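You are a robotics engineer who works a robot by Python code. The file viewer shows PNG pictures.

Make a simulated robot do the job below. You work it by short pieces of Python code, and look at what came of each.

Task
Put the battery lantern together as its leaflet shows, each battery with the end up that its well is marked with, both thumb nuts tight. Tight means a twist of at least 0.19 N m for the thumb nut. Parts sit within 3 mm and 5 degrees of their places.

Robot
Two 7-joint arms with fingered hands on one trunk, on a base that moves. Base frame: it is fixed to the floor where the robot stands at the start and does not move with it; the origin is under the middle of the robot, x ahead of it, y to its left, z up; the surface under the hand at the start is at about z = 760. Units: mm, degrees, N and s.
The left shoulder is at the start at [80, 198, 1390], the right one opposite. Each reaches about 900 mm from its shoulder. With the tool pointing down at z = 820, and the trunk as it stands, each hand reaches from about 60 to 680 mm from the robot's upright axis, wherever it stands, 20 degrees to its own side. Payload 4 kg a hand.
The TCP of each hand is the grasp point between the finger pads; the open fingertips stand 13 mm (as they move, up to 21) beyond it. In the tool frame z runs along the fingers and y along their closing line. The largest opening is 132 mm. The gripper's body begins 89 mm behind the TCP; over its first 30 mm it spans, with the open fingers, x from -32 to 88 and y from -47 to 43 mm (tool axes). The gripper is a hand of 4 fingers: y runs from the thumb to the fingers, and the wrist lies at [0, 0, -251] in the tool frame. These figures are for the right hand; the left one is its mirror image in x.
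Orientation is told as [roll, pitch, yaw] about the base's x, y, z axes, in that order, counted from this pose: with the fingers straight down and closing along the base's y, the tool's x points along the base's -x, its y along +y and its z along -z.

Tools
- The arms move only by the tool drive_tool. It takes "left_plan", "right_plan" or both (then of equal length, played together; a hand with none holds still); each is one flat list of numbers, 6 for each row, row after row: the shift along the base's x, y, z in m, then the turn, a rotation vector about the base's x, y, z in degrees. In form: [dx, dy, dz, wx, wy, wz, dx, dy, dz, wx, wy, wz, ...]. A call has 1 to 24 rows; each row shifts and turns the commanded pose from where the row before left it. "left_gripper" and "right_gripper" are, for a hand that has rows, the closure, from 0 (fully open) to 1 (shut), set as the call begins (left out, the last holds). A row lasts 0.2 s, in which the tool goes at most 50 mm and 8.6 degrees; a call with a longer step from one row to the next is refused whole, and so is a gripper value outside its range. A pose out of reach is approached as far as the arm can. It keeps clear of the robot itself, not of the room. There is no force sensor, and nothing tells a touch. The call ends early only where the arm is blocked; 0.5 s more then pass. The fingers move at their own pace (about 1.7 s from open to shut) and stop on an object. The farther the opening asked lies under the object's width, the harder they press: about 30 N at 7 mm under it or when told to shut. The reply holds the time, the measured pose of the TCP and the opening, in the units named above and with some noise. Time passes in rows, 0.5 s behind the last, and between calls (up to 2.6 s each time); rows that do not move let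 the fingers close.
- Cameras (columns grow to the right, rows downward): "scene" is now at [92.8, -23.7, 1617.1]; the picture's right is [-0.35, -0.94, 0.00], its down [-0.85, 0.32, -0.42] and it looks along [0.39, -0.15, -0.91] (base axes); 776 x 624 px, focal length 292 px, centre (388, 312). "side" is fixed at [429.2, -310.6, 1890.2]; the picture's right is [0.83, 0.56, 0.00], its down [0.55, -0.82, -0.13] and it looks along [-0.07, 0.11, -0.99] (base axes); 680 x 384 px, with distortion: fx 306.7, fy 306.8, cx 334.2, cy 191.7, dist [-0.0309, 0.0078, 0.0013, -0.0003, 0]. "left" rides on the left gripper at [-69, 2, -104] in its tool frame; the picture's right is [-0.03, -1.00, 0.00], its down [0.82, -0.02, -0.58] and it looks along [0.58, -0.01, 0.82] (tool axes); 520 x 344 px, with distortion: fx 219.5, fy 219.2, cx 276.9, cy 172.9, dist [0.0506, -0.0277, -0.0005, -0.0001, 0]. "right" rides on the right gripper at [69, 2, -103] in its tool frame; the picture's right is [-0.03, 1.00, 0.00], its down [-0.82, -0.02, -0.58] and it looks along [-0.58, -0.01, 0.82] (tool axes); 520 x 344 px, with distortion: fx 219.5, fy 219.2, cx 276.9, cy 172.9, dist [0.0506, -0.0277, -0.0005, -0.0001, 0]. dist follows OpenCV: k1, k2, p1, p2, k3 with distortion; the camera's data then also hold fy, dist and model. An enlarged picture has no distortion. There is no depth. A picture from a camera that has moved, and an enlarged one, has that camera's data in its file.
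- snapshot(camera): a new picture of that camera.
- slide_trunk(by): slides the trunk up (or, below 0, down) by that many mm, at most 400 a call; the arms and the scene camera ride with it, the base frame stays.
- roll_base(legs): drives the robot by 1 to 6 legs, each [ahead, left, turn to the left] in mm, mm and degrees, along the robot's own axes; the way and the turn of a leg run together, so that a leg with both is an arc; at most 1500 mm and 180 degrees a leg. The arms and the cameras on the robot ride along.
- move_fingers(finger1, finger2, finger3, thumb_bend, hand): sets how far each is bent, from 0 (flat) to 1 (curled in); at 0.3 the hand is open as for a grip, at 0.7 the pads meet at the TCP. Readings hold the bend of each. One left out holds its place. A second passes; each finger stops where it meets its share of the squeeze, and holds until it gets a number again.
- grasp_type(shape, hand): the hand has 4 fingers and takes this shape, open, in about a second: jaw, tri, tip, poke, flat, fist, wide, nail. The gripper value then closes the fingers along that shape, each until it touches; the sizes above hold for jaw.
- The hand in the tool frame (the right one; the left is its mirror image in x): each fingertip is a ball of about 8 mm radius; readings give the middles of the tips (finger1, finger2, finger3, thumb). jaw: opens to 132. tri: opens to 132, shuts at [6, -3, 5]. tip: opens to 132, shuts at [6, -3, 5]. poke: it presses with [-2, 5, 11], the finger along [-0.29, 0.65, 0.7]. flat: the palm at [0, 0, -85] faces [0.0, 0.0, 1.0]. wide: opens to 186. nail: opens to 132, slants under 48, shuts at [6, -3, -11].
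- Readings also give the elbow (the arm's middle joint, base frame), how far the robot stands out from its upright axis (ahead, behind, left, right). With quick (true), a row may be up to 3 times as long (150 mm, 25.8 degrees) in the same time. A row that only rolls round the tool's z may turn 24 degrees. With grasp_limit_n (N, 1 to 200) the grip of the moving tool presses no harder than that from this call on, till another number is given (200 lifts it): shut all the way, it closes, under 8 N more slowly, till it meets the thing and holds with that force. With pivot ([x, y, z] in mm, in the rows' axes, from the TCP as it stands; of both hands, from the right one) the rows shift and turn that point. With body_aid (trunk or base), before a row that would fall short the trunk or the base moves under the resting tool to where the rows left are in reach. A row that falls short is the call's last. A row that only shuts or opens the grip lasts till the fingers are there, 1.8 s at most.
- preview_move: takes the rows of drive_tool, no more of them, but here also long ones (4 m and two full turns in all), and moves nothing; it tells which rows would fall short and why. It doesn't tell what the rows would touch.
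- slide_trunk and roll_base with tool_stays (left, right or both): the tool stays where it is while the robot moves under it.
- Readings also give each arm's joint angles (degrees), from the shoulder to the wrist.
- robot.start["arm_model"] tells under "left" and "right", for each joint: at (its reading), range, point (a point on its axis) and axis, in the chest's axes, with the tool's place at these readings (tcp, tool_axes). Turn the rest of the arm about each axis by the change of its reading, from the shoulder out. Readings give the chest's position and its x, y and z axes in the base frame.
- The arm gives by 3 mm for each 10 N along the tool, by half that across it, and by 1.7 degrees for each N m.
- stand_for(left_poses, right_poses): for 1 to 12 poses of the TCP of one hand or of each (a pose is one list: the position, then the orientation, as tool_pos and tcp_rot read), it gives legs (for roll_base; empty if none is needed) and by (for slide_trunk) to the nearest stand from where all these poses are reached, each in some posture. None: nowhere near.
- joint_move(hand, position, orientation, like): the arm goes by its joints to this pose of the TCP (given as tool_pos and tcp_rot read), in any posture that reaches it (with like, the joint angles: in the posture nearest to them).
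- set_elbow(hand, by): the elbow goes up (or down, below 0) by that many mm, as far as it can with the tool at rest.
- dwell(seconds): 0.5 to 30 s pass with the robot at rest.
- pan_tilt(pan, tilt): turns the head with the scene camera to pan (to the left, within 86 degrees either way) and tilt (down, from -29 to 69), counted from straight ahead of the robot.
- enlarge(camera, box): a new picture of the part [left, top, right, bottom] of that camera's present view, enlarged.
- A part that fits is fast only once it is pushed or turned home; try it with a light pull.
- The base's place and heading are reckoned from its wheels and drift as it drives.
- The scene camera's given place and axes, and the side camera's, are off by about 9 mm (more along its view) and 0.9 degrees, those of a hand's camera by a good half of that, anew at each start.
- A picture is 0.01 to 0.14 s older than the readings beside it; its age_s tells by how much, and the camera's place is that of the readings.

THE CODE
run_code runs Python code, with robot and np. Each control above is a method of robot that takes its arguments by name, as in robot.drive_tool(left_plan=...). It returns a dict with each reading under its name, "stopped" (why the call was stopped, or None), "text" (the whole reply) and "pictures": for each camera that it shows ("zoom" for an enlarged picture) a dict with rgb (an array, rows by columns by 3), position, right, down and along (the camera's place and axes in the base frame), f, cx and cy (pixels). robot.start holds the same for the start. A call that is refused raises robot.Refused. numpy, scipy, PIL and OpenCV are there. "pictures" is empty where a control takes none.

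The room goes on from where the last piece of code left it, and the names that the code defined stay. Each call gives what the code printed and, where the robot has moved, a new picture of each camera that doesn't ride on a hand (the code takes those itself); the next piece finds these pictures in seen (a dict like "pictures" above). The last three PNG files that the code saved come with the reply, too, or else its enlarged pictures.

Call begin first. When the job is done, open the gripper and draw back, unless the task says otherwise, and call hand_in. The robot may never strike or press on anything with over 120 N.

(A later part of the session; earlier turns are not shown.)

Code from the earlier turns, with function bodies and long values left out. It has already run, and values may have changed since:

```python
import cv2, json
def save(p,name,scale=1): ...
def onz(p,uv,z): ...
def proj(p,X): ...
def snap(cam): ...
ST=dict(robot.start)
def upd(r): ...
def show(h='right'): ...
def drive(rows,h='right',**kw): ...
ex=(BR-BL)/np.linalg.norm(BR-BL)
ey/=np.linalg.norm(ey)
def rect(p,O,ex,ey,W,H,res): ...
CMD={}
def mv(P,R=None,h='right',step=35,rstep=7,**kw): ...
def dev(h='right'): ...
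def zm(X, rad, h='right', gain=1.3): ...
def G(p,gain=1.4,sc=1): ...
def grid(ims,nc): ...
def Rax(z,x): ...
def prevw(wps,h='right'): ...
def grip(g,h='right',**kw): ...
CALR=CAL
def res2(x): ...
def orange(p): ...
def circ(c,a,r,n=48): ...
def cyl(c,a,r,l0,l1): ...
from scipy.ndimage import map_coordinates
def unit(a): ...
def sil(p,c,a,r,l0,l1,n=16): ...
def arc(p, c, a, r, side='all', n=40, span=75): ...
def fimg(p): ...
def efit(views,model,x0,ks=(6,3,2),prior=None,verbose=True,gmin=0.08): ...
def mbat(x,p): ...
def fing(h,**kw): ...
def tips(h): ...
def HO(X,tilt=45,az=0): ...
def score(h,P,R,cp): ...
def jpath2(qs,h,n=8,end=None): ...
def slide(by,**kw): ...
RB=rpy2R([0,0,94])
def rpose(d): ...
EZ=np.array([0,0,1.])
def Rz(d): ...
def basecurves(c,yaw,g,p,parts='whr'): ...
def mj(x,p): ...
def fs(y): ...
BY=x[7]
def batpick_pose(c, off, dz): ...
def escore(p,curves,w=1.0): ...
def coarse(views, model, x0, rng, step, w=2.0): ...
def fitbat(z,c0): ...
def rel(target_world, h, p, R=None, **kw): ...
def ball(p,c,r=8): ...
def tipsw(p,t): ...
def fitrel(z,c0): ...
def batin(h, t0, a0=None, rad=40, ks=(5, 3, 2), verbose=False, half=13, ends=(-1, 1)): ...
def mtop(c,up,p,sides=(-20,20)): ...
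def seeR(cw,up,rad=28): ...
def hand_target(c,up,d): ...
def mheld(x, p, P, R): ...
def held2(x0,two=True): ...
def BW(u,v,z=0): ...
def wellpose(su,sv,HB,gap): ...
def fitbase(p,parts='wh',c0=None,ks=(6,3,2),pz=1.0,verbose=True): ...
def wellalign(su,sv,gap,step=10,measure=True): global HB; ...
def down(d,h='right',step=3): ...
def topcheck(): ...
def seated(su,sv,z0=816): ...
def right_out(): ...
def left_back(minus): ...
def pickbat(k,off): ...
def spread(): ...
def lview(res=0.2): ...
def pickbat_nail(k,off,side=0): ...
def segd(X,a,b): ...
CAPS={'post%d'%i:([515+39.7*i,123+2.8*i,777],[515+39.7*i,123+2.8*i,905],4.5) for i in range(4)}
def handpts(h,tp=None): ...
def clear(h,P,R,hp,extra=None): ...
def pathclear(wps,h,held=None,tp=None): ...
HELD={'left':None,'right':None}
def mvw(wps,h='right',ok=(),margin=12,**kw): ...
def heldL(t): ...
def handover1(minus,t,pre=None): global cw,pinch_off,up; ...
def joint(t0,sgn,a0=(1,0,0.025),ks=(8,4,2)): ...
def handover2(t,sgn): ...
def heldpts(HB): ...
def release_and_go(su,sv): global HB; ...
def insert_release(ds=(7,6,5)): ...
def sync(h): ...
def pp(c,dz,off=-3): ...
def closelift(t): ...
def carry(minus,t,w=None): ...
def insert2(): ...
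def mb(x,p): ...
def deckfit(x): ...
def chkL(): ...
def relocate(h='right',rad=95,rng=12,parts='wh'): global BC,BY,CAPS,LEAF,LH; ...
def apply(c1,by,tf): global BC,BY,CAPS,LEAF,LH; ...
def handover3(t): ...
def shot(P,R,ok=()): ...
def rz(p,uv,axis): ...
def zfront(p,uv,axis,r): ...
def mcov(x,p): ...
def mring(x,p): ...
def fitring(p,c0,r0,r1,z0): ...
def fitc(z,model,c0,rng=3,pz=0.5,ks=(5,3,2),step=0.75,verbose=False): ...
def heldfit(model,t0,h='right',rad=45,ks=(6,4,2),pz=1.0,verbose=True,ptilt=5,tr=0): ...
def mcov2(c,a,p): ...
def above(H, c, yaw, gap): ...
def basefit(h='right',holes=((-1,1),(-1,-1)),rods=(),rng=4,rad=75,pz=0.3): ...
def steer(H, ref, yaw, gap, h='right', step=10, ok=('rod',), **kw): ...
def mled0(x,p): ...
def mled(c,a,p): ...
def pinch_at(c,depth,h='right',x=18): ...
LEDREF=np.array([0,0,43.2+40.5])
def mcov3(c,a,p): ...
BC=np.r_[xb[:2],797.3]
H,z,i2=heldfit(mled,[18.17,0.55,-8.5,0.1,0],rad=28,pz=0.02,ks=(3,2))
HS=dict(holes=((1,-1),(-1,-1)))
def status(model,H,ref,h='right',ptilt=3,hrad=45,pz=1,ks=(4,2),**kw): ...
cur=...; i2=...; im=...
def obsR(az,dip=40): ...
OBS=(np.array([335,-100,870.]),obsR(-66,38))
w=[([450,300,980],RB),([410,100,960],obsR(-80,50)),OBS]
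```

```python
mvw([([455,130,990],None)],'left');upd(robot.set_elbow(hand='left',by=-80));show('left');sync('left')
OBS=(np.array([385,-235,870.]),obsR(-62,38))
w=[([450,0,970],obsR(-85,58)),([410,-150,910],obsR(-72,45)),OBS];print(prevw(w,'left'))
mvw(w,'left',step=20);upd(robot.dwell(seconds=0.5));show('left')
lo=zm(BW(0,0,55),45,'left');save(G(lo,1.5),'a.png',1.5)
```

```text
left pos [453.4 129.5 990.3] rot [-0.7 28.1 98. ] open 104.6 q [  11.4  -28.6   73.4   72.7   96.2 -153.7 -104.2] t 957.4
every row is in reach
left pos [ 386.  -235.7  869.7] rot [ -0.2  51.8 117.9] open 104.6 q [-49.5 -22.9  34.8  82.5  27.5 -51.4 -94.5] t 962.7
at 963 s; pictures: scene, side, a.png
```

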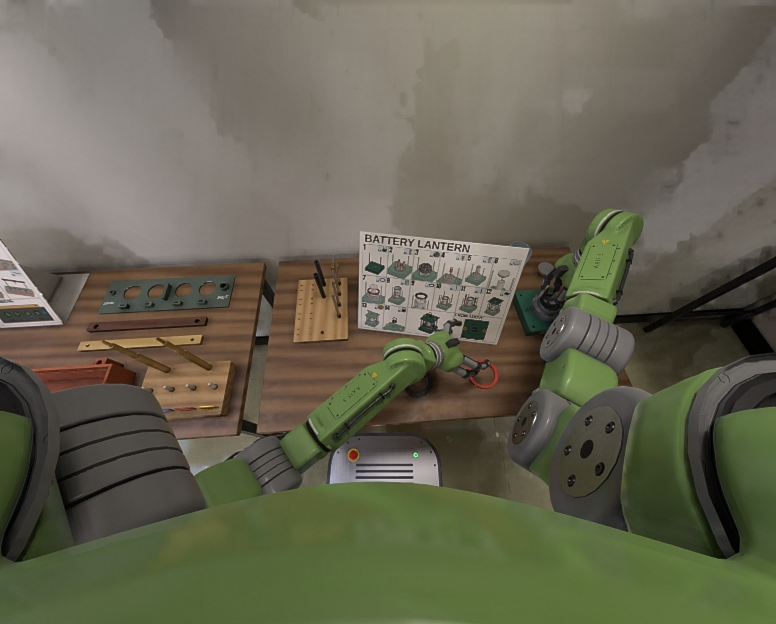

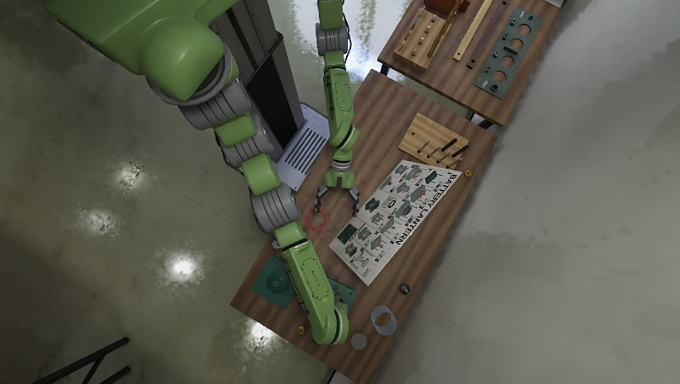

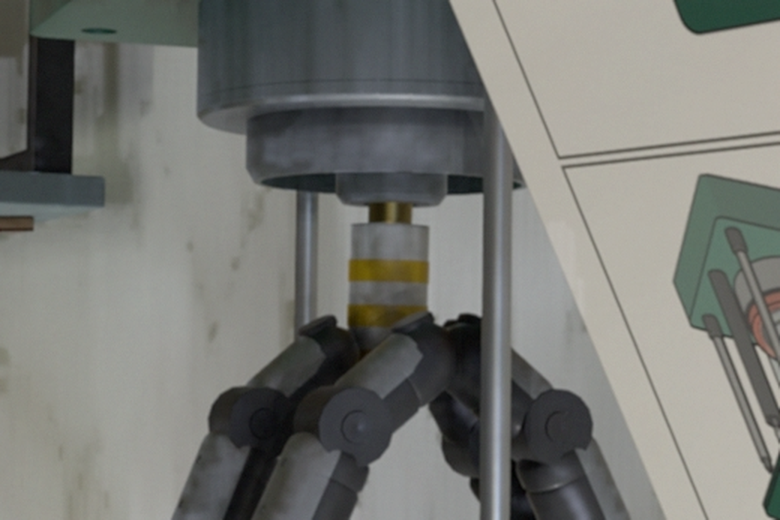

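```python
def side(X,rad=30,gain=1.5):
    z=zm(X,rad,'left');return G(z,gain)[::-1,::-1]
ims=[]
for d in(3,2,2,2):
    down(d,step=1.5);im,cur,i2=status(mled,H,LEDREF,hrad=28,pz=0.05,**HS);ims.append(side(BW(0,0,55))[:,130:390])
save(grid(ims,4),'a.png')
```

```text
rel. seat [ 0.6 -1.6  6.5] in-hand change [-0.1  0.3  0.   1.6  0.1] cmd-meas [-2.2  3.1 -8.1]
right pos [ 537.9 -494.2  878.8] rot [-0.1  0.2 97.4] open 9.5 q [ 31.6  17.6  49.1  25.2 143.4 111.7 -75.4] t 964.5
time_s: 964.5
left_tool_pos: [385.7, -235.5, 869.9]
left_tcp_rot: [-0.3, 51.8, 117.8]
left_opening: 104.6
left_shape: jaw
left_bend: [0.38, 0.38, 0.38, 0.39]
left_fingertips: [[-18.5, 59.8, 3.8], [17.
Traceback (most recent call last):
  File "code123", line 6, in <module>
    down(d,step=1.5);im,cur,i2=status(mled,H,LEDREF,hrad=28,pz=0.05,**HS);ims.append(side(BW(0,0,55))[:,130:390])
    ~~~~^^^^^^^^^^^^
  File "code62", line 3, in down
    mv(CMD[h][0]-[0,0,d],None,h,step=step);upd(robot.dwell(seconds=0.5))
    ~~^^^^^^^^^^^^^^^^^^^^^^^^^^^^^^^^^^^^
  File "code12", line 30, in mv
    show(h);print(r['text'][:200]);CMD[h]=pose(h);raise RuntimeError('stopped/far '+str(r['stopped'])+str(e)+str(w))
                                                  ^^^^^^^^^^^^^^^^^^^^^^^^^^^^^^^^^^^^^^^^^^^^^^^^^^^^^^^^^^^^^^^^^^
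RuntimeError: stopped/far None[ -2.5   2.3 -10. ][0.3 0.2 0.2]
at 965 s; pictures: scene, side, 1979_zoom.png, 1981_zoom.png, 1983_zoom.png
```

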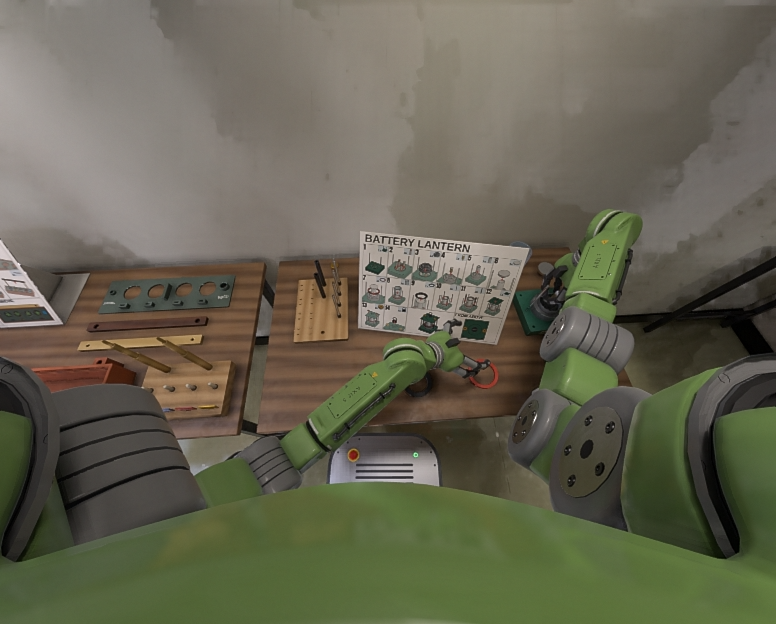

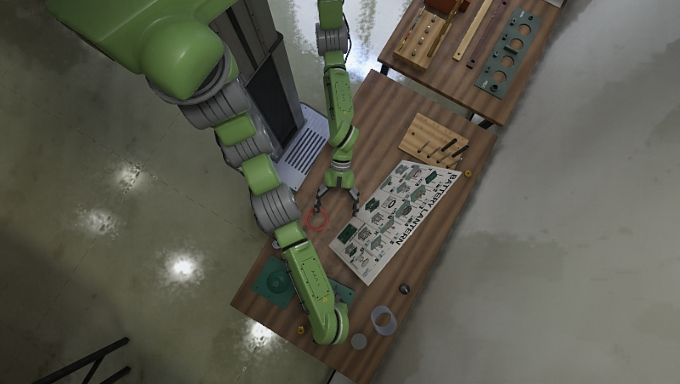

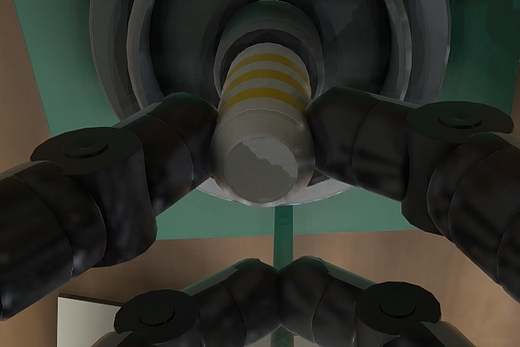

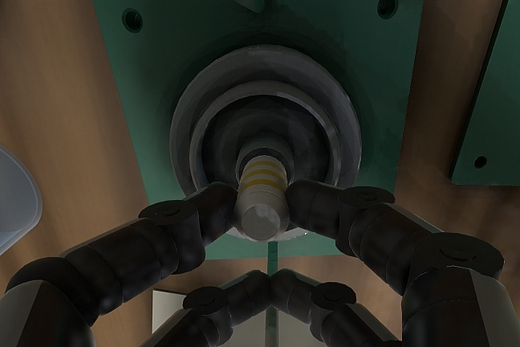

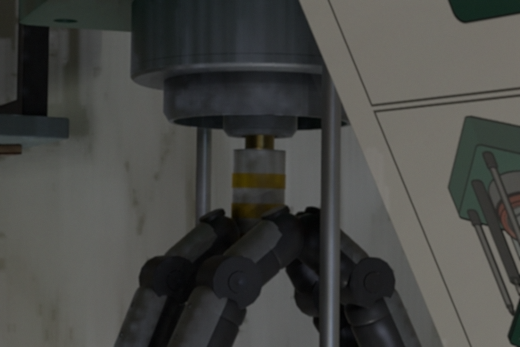

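```python
CMD['right']=(CMD['right'][0]+[-2.5,2.3,-10],CMD['right'][1])
r=drive([[0,0,0.0022,0,0,0]]*3);CMD['right']=(CMD['right'][0]+[0,0,6.6],CMD['right'][1]);upd(robot.dwell(seconds=0.5))
im,cur,i2=status(mled,H,LEDREF,hrad=28,pz=0.05,**HS);ims=[side(BW(0,0,55))[:,130:390]]
grip(0.825,grasp_limit_n=7);upd(robot.dwell(seconds=1.5));print(tips('right').tolist())
ims.append(side(BW(0,0,55))[:,130:390]);ims.append(G(zm(BW(0,0,70),28),1.6))
Sn=snap('scene');lf=zm([505,-280,905],45,'left')
save(grid(ims,3),'a.png')
v=CALR[10];im,_,_=rect(v['v'],np.array([610,-150,985.]),ex,ey,260,125,0.2);save(G(im,1.2),'b.png')
```

```text
rel. seat [ 0.6 -0.2  7. ] in-hand change [ 0.   0.3  0.  -0.1 -0.1] cmd-meas [-1.4  2.3 -4.1]
[[17.9, 20.0, 5.0], [-18.3, 18.9, 4.9], [-18.1, -18.8, 5.1], [19.0, -19.5, 4.3]]
at 970 s; pictures: scene, side, a.png, b.png
```

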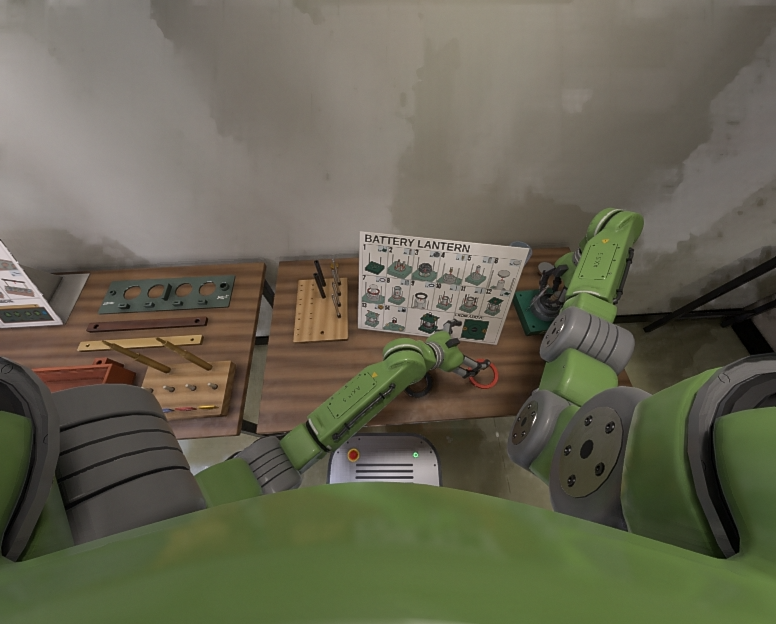

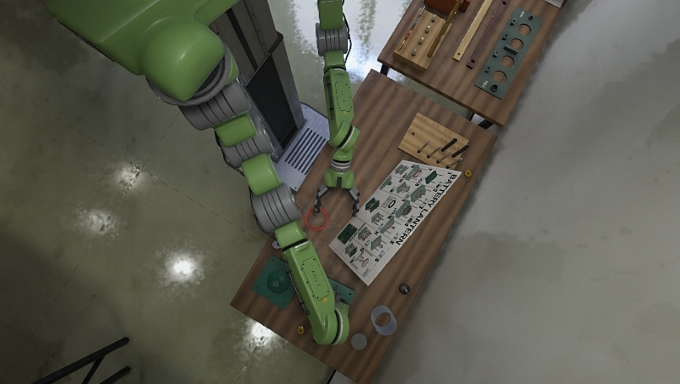

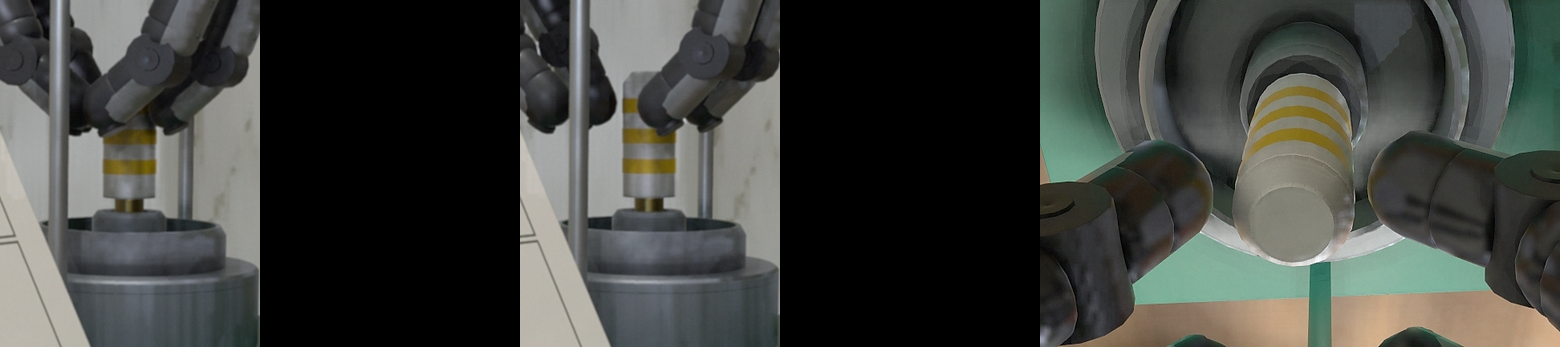

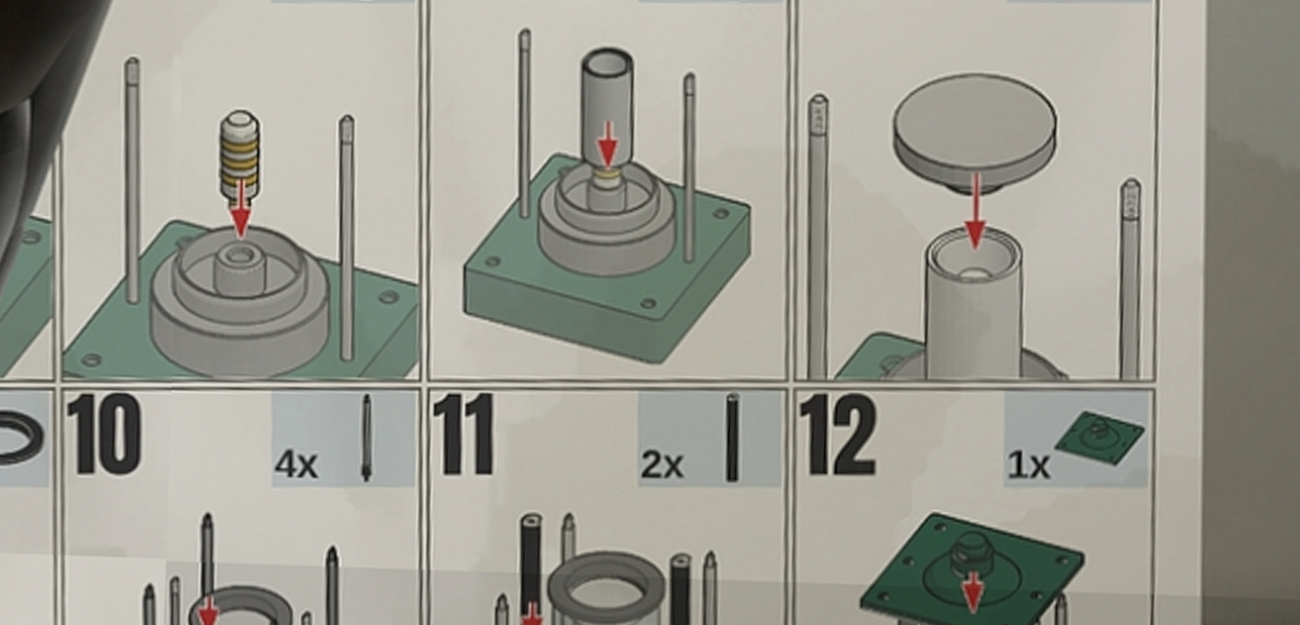

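```python
def gap_led():
    z=zm(BW(0,0,52),20,'left');im=z['rgb'].astype(float)
    us=[]
    zs=np.arange(40,95,0.25);pts=BW(0,0,0)+zs[:,None]*EZ+9*unit(np.r_[(z['position']-BC)[:2],0]);uv=proj(z,pts)
    col=np.stack([map_coordinates(cv2.GaussianBlur(im[...,c],(0,0),1),[uv[:,1],uv[:,0]],order=1,mode='nearest') for c in range(3)],1)
    yel=(col[:,0]-col[:,2])/(col.sum(1)+1)>0.17
    e=zs[1:][yel[1:]!=yel[:-1]];return e
print(gap_led())
mv(CMD['right'][0]+[0,0,32],None,step=6);grip(1.0,grasp_limit_n=20);upd(robot.dwell(seconds=1));print(tips('right').tolist(),gap_led())
xb,z,im=basefit(**HS);top=xb+[0,0,88.8]
rel(top+[0,0,14+3]-18*CMD['right'][1][:,0],'right',z,step=4);upd(robot.dwell(seconds=0.5));d0=dev()[:3];print(d0)
def push(d):
    r=drive([[0,0,-d/2000,0,0,0]]*2);CMD['right']=(CMD['right'][0]-[0,0,d],CMD['right'][1]);upd(robot.dwell(seconds=0.5))
ims=[]
for i in range(7):
    push(2.5);dd=dev()[:3]-d0;print(i,'give',dd,'bands',gap_led()[:5],tips('right')[[0,3]].tolist())
    if i in(1,3,5,6):ims.append(side(BW(0,0,65))[:,130:390])
    if dd[2]>10.5:break
ims.append(side(BW(0,0,65))[:,130:390]);save(grid(ims,5),'a.png')
```

```text
[43.5 47.  55.8 60.2 65.8 70.2]
[[18.1, 6.8, 5.2], [-17.6, 4.7, 4.6], [-18.1, -5.4, 5.9], [19.7, -3.1, 4.5]] [43.5 47.  55.8 60.2 65.8 70.2 75.8 80. ]
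[ 1.3 -1.2  5.2]
0 give [0.5 0.3 1.2] bands [43.5 47.  55.8 60.2 65.5] [[18.1, 6.8, 5.2], [19.0, -2.2, 3.9]]
1 give [ 0.3 -0.2  1.6] bands [43.5 47.  55.8 60.2 65.8] [[18.1, 6.8, 5.2], [18.8, -3.0, 4.7]]
2 give [ 0.7 -0.3  3.9] bands [43.8 46.5 55.5 60.  65.5] [[16.9, 8.0, 4.4], [17.1, -2.9, 4.1]]
3 give [ 0.3 -0.5  5.4] bands [43.5 46.2 55.  59.5 65. ] [[16.9, 8.0, 4.4], [18.5, -2.6, 3.8]]
4 give [ 0.2 -0.8  5.2] bands [51.5 56.  61.5 66.  71.2] [[17.9, 8.4, 4.4], [18.5, -2.6, 3.8]]
5 give [ 0.9 -0.9  6.2] bands [51.  55.5 61.  65.5 71. ] [[17.3, 9.6, 5.0], [18.5, -2.6, 3.8]]
6 give [ 1.  -0.7  7.1] bands [51.  55.8 61.  65.5 71. ] [[17.8, 10.6, 5.0], [17.9, -0.5, 3.7]]
at 985 s; pictures: scene, side, a.png
```

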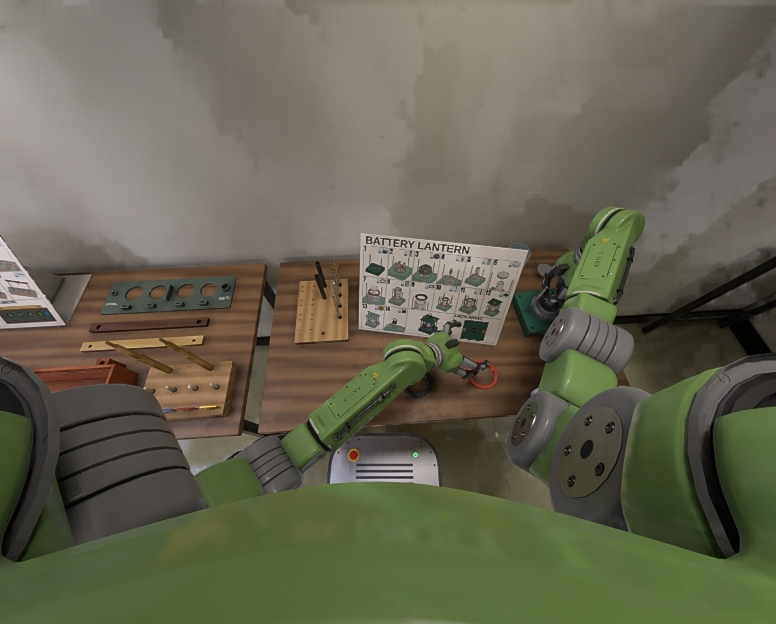

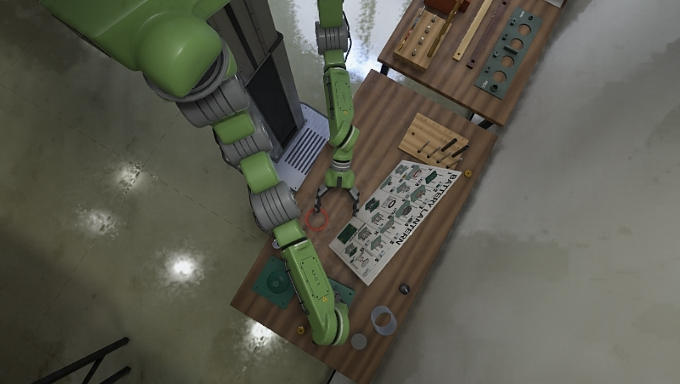

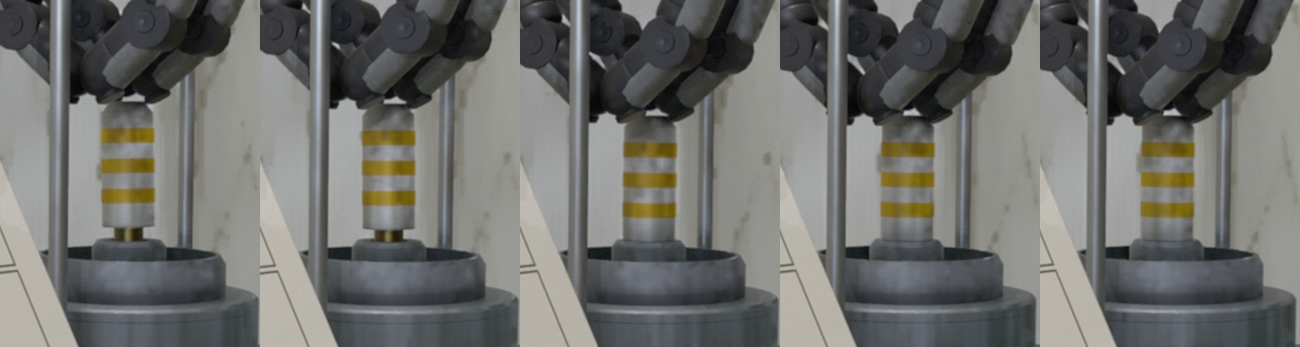

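```python
r=drive([[0,0,0.006,0,0,0]]*5);upd(robot.dwell(seconds=0.5));sync('right');print(gap_led())
mvw([(CMD['right'][0]+[0,0,75],None)],ok=('rod',),step=15);grip(0.55,grasp_limit_n=30)
mvw([([440,-520,970],[0,0,30]),([380,-490,910],[0,0,-40])]);upd(robot.dwell(seconds=0.5));show()
TB=np.array([295,-447,800.]);t1=zm(TB,50);t0=zm(TB,50,'left')
save(np.hstack([G(t1),G(t0)]),'a.png')
```

```text
[51.  55.5 61.  65.5 71.  75.5]
right pos [ 380.  -488.9  910. ] rot [  0.    0.2 -40.1] open 58.5 q [ 43.1 -14.1  54.2  67.2 128.1 137.2  35.3] t 995.5
at 995 s; pictures: scene, side, a.png
```

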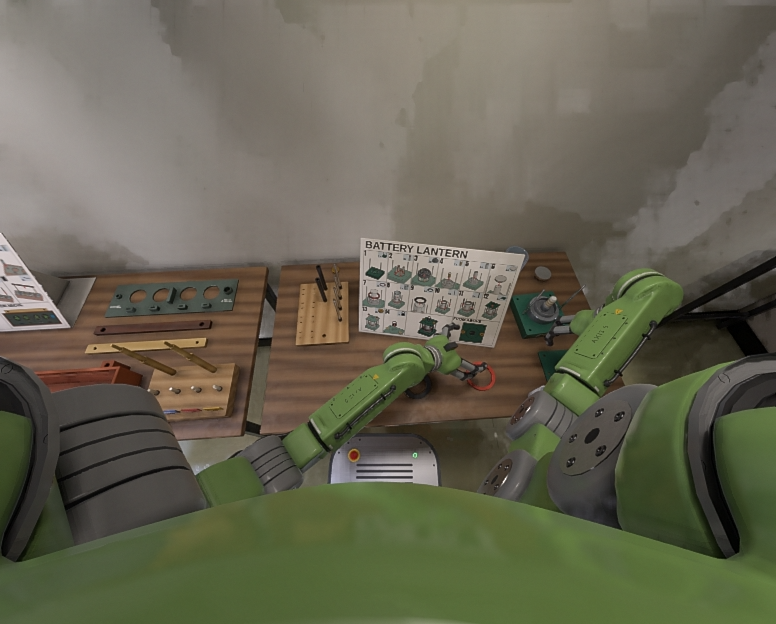

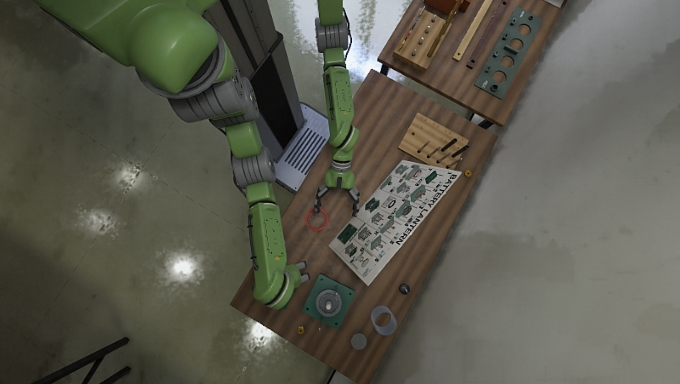

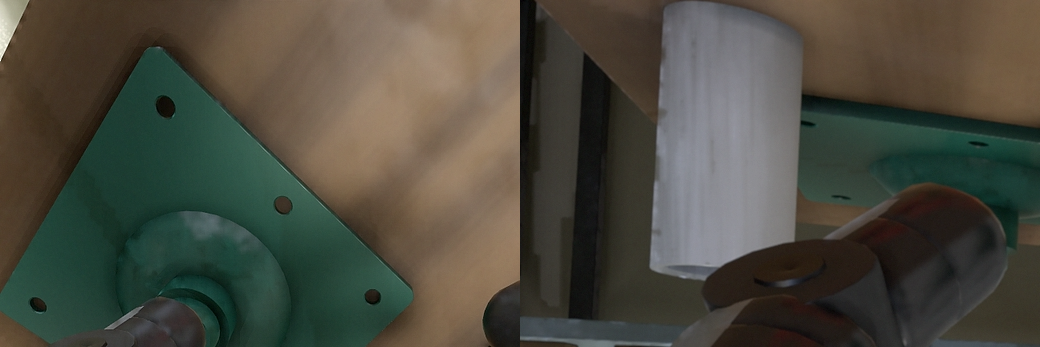

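```python
import inspect
HELD['right']=None
show('right');show('left')
print(CAPS)
```

```text
right pos [ 380.  -488.9  910. ] rot [  0.    0.2 -40.1] open 58.5 q [ 43.1 -14.1  54.2  67.2 128.1 137.2  35.3] t 995.5
left pos [ 385.2 -235.2  869.4] rot [ -0.2  51.8 117.8] open 104.6 q [-49.5 -21.7  33.5  78.3  27.4 -46.5 -97.6] t 995.5
{'post0': (array([514.8, 125.7, 777. ]), array([514.8, 125.7, 905. ]), 4.5), 'post1': (array([554.5, 128.5, 777. ]), array([554.5, 128.5, 905. ]), 4.5), 'post2': (array([594.2, 131.3, 777. ]), array([594.2, 131.3, 905. ]), 4.5), 'post3': (array([633.9, 134.2, 777. ]), array([633.9, 134.2, 905. ]), 4.5), 'sl0': (array([588.7, 177.2, 777. ]), array([588.7, 177.2, 893. ]), 7), 'sl1': (array([633.2, 180.3, 777. ]), array([633.2, 180.3, 893. ]), 7), 'globe': (array([ 722.3, -468.2,  790. ]), array([ 722.3, -468.2,  820. ]), 36), 'tube': (array([ 295.2, -442.5,  770. ]), array([ 295.2, -442.5,  815. ]), 16)}
at 995 s; pictures: none, as the robot has not moved
```

```python
ps=snap('scene'); save(ps,'a.png',1.5) if False else None
from PIL import Image
pl=snap('left'); pr=snap('right'); pd=snap('side')
Image.fromarray(ps['rgb']).resize((1164,936)).save('a.png')
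Image.fromarray(np.hstack([pl['rgb'],pr['rgb']])).save('b.png')
z=robot.enlarge(camera='side',box=[200,100,480,330])['pictures']['zoom']
Image.fromarray(z['rgb']).save('c.png')
```

```text
at 995 s; pictures: a.png, b.png, c.png
```

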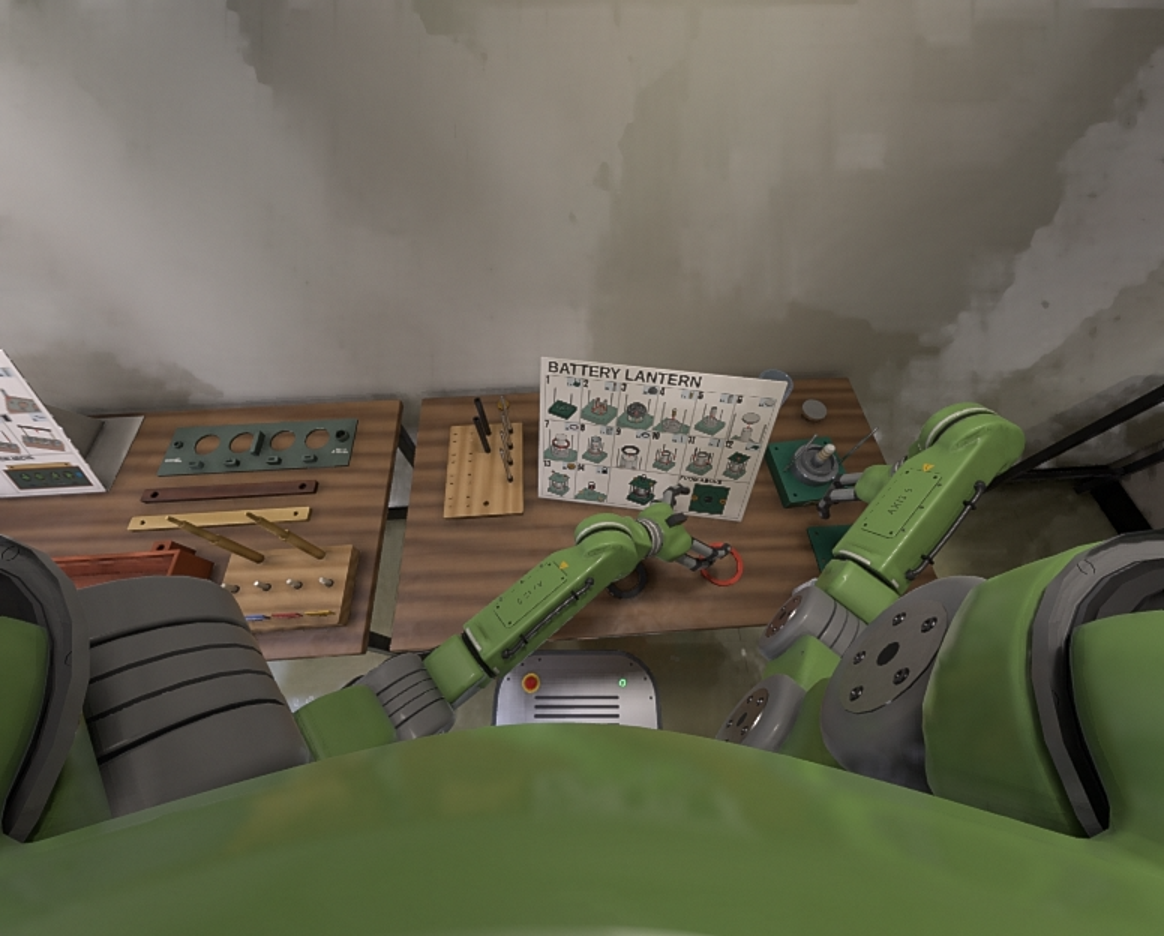

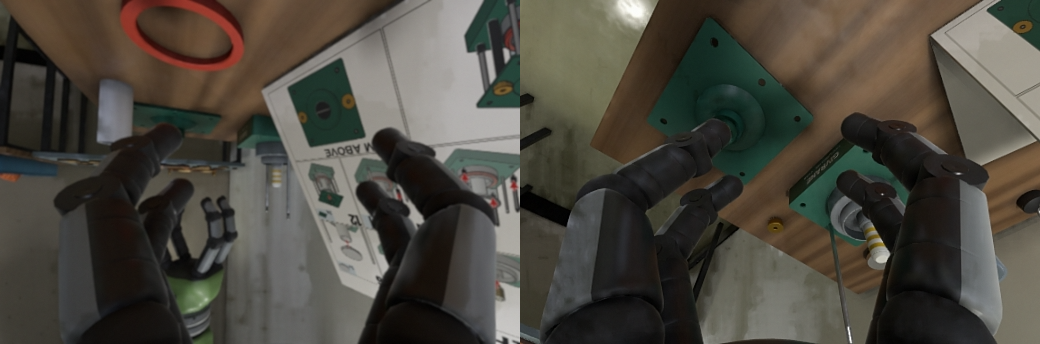

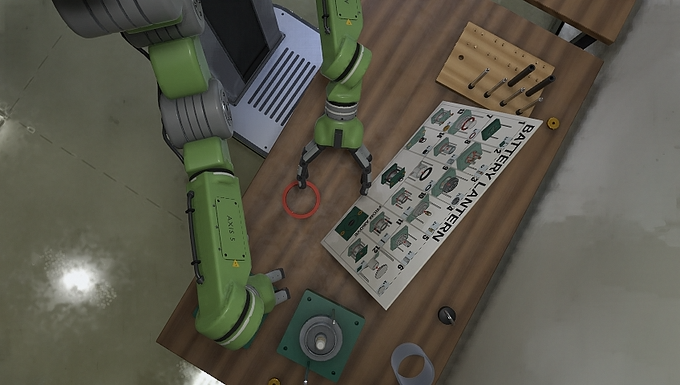

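```python
ims=[]
for box in ([440,255,525,310],[360,280,445,335]):
    z=robot.enlarge(camera='scene',box=box)['pictures']['zoom']; ims.append(z['rgb']); print(z['rgb'].shape)
Image.fromarray(ims[0]).save('a.png');Image.fromarray(ims[1]).save('b.png')
import glob;print(sorted(glob.glob('*.png'))[:200])
```

```text
(624, 776, 3)
(624, 776, 3)
['a.png', 'b.png', 'c.png']
at 995 s; pictures: a.png, b.png
```

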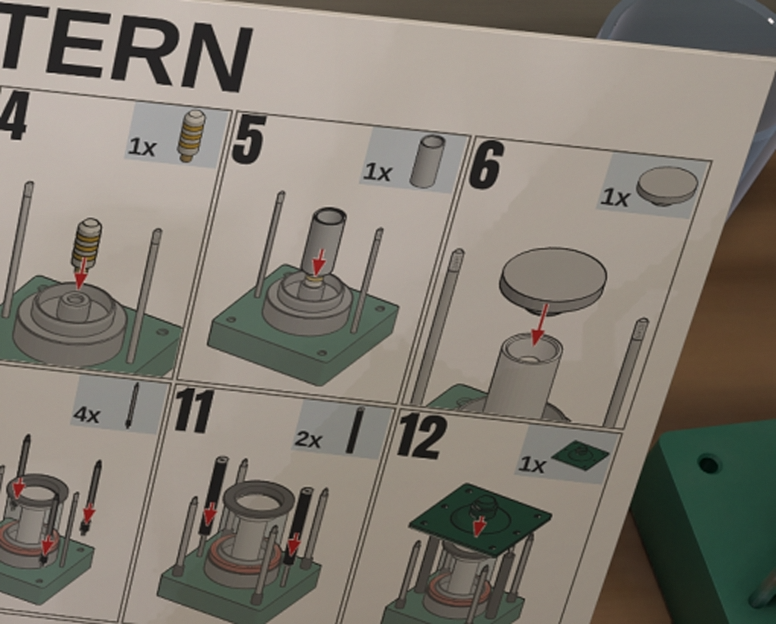

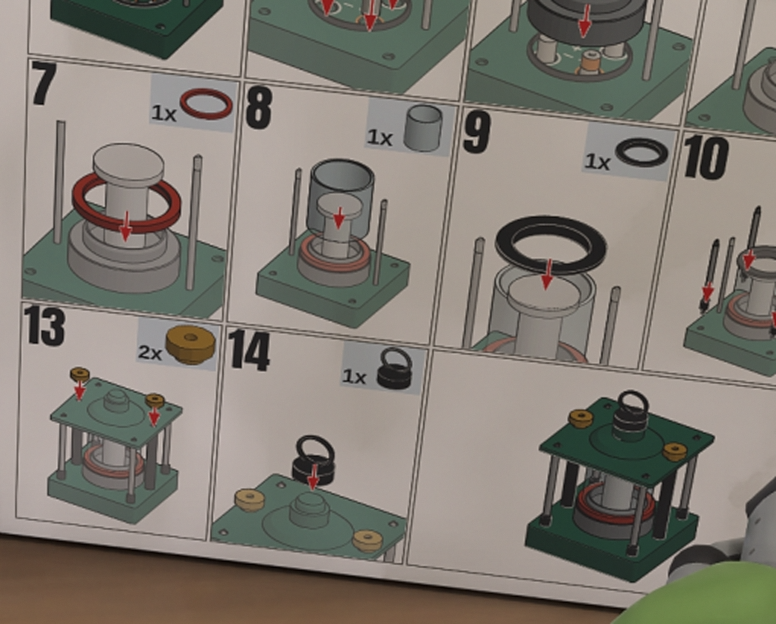

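```python
print(prevw([((305,-455,890),[0,0,-40]),((305,-455,815),None)]))
print(prevw([((305,-455,890),[0,0,-20]),((305,-455,815),None)]))
print(prevw([((305,-455,890),[0,0,7]),((305,-455,815),None)]))
zl=zm((295,-445,795),55,'left')
def mtube(x,p):
    c=np.array([x[0],x[1],x[2]])
    return sil(p,c,EZ,x[3],-x[4]+6,-4,12)+[arc(p,c,EZ,x[3],'near'),arc(p,c-[0,0,x[4]],EZ,x[3],'near')]
im=G(zl,1.6).copy()
for c in mtube([295,-445,824,16.5,63],zl): cv2.polylines(im,[np.round(proj(zl,c)*16).astype(np.int32)],False,(0,255,255),1,cv2.LINE_AA,4)
Image.fromarray(im[::-1,::-1]).resize((1040,688)).save('a.png')
print(ST['elbow'] if 'elbow' in ST else list(ST))
```

```text
every row is in reach
every row is in reach
every row is in reach
['stopped', 'text', 'time_s', 'left_tool_pos', 'left_tcp_rot', 'left_opening', 'left_shape', 'left_bend', 'left_fingertips', 'left_joint angles', 'left_elbow', 'right_tool_pos', 'right_tcp_rot', 'right_opening', 'right_shape', 'right_bend', 'right_fingertips', 'right_joint angles', 'right_elbow', 'trunk travel left (down, up)', 'robot x, y, heading', 'stands out', 'chest position', 'chest axes', 'head pan, tilt', 'pictures', 'arm_model', "right joints allow a turn about the tool's z of", 'right hand out of reach, approached as far as the arm can', "left joints allow a turn about the tool's z of", 'stopped in row 3 (right hand)', 'left hand out of reach, approached as far as the arm can', 'stopped in row 8 (left hand)', 'stopped in row 12 (left hand)']
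at 995 s; pictures: scene, side, a.png
```

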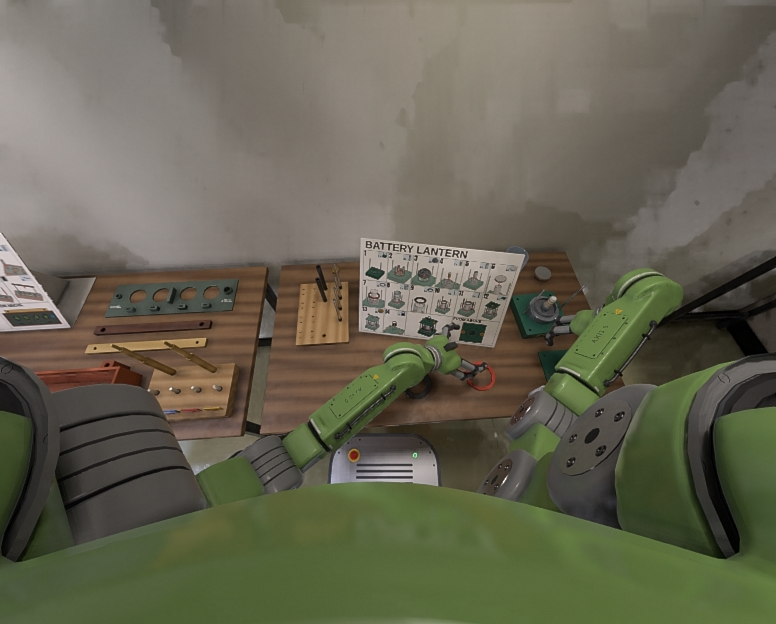

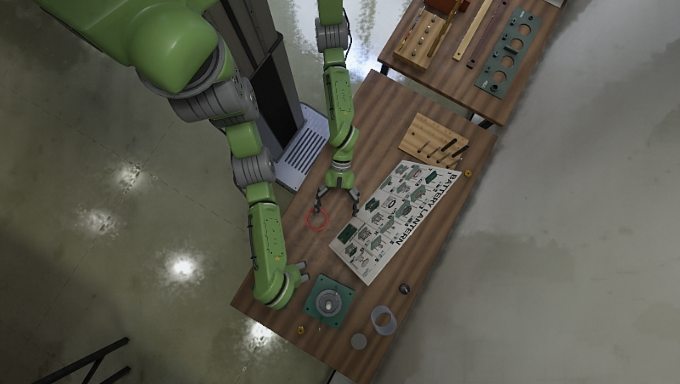

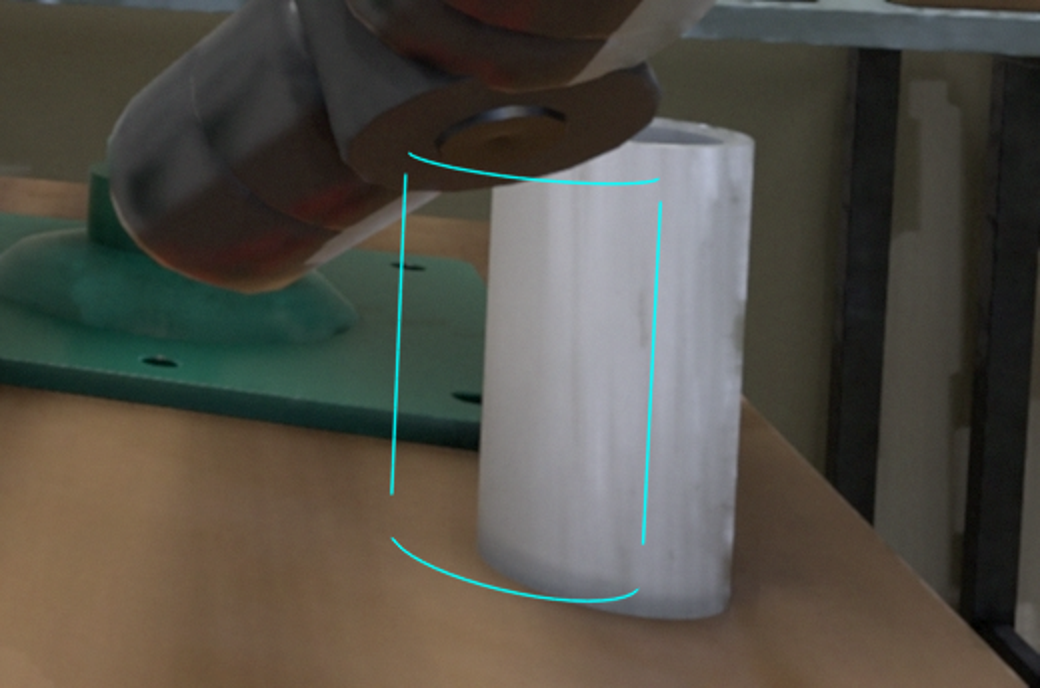

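```python
x=efit([zl],mtube,[286,-438,829,16.3,68],ks=(12,6,3),prior=[9,9,9,2,9]);print(x)
CAPS['tube']=(np.array([x[0],x[1],770]),np.array([x[0],x[1],815]),16.5)
mvw([((310,-455,890),[0,0,-20])],'right',step=20)
upd(robot.dwell(seconds=0.5));show('right');print(ST['right_elbow'])
zr=zm((x[0],x[1],800),60,'right')
x2=efit([zl,zr],lambda x,p:mtube(x,p)+([arc(p,x[:3],EZ,x[3],'far')] if p is zr else []),x,ks=(12,6,3),prior=[9,9,9,2,9]);print(x2)
def draw(z,curves,g=1.5):
    im=G(z,g).copy()
    for c in curves: cv2.polylines(im,[np.round(np.atleast_2d(proj(z,c))*16).astype(np.int32)],False,(0,255,255),1,cv2.LINE_AA,4)
    return im
Image.fromarray(np.hstack([draw(zl,mtube(x2,zl))[::-1,::-1],draw(zr,mtube(x2,zr))])).resize((1560,516)).save('a.png')
```

```text
fit [ 284.51 -438.54  831.79   15.67   68.71] med 0.15 ok 0.91
[ 284.5 -438.5  831.8   15.7   68.7]
right pos [ 309.9 -453.4  889.9] rot [  0.1   0.2 -19.9] open 58.5 q [ 47.  -32.   58.8  78.3 130.9 133.2  13.8] t 997.5
[102.3, -230.5, 1098.0]
fit [ 284.47 -438.97  833.01   15.66   70.09] med 0.39 ok 0.78
[ 284.5 -439.   833.    15.7   70.1]
at 998 s; pictures: scene, side, a.png
```

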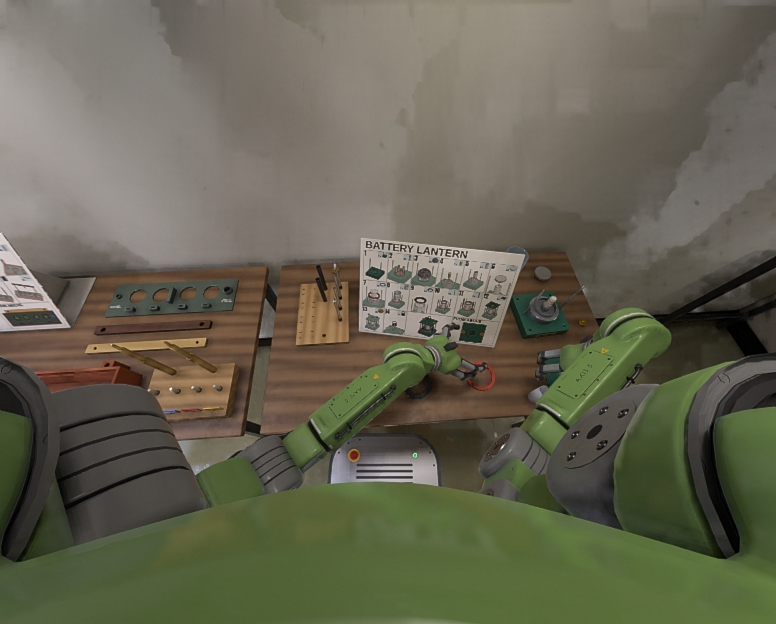

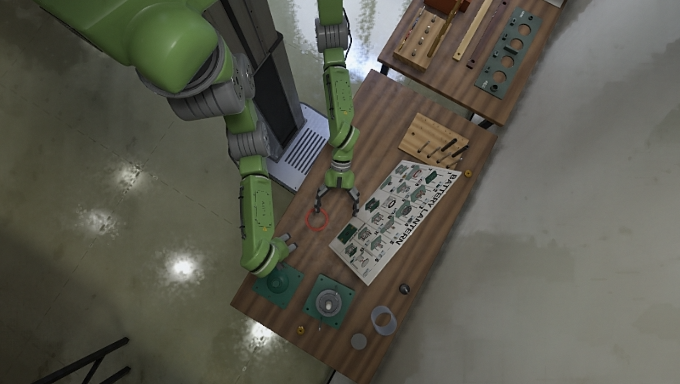

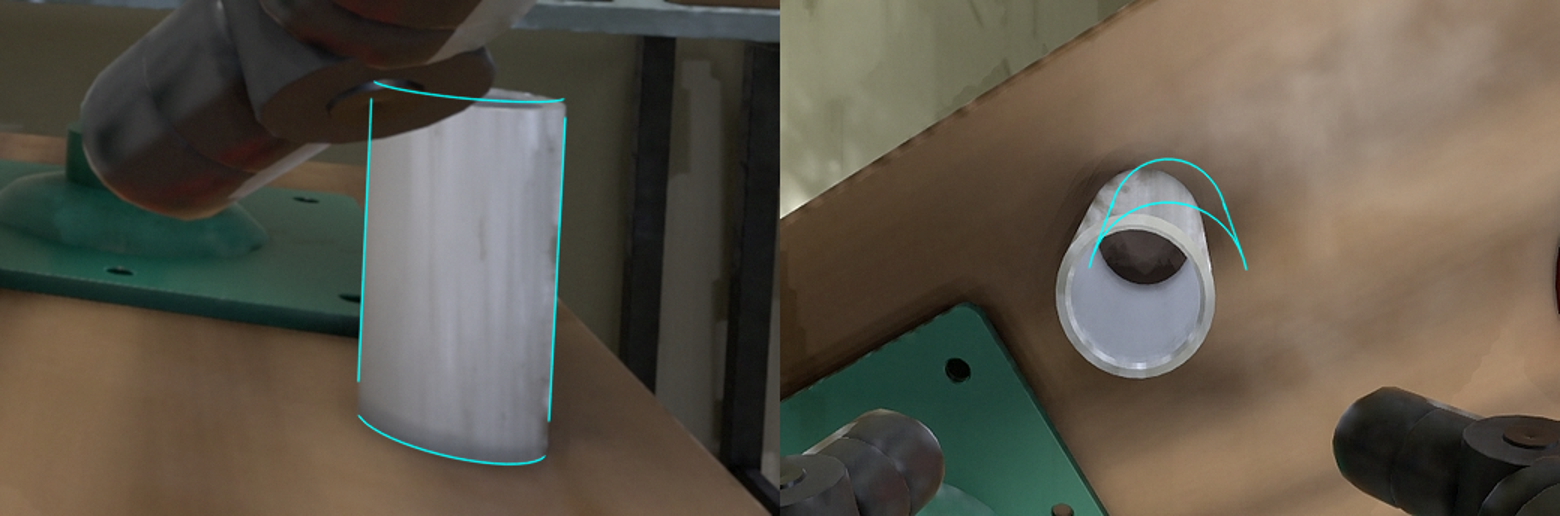

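```python
def mtube2(x,p):
    c=np.array(x[:3]);o=sil(p,c,EZ,x[3],-x[4]+6,-4,12)+[arc(p,c-[0,0,x[4]],EZ,x[3],'near',span=60)]
    if p['position'][2]>930: o+=[circ(c,EZ,x[3]),arc(p,c,EZ,x[5],'near',span=45),arc(p,c-[0,0,x[4]],EZ,x[5],'far',span=40)]
    return o
t0=onz(zr,((1136-780)/1.5,297/1.5),832);print(t0)
x2=efit([zl,zr],mtube2,[t0[0],t0[1],832,16,70,13],ks=(10,6,3,2),prior=[9,9,9,2,9,2]);print(x2)
Image.fromarray(np.hstack([draw(zl,mtube2(x2,zl))[::-1,::-1],draw(zr,mtube2(x2,zr))])).resize((1560,516)).save('a.png')
```

```text
[ 283.2 -445.1  832. ]
fit [ 284.2  -445.8   831.78   15.75   71.4    13.23] med 0.27 ok 0.91
[ 284.2 -445.8  831.8   15.8   71.4   13.2]
at 998 s; pictures: a.png
```

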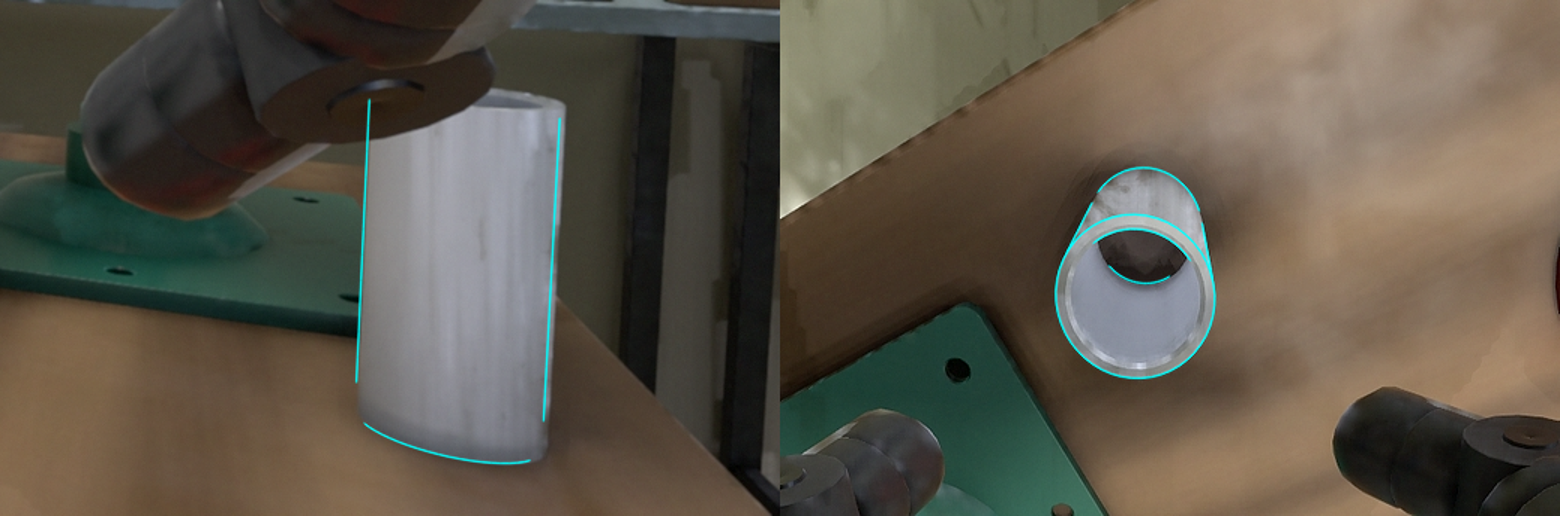

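```python
TB=x2[:3].copy();CAPS.pop('tube',None)
def mtb(c,a,p): return sil(p,c,a,15.75,-62,-18,10)+[circ(c,a,15.75),arc(p,c-unit(a)*71.3,a,15.75,'near',span=60)]
print(prevw([((TB[0],TB[1],860),[0,0,-10]),((TB[0],TB[1],825),None)]))
mvw([(CMD['right'][0]+np.array([TB[0],TB[1],860])-zr['P'],[0,0,-10])],'right',step=15)
upd(robot.dwell(seconds=0.5));show('right')
zr=zm(TB-[0,0,20],55,'right');c=fitc(zr,mtb,TB,rng=3,pz=0.3,verbose=True);print(c,zr['P'])
Image.fromarray(draw(zr,mtb(c,EZ,zr))).resize((1040,688)).save('a.png')
```

```text
every row is in reach
right pos [ 282.6 -446.2  859.4] rot [  0.    0.2 -10.3] open 58.5 q [ 49.6 -35.4  55.3  80.7 135.5 125.7   6.4] t 999.0
fit [ 283.5  -445.37  830.89] med 0.28 ok 0.99
[ 283.5 -445.4  830.9] [ 283.5 -446.6  860. ]
at 999 s; pictures: scene, side, a.png
```

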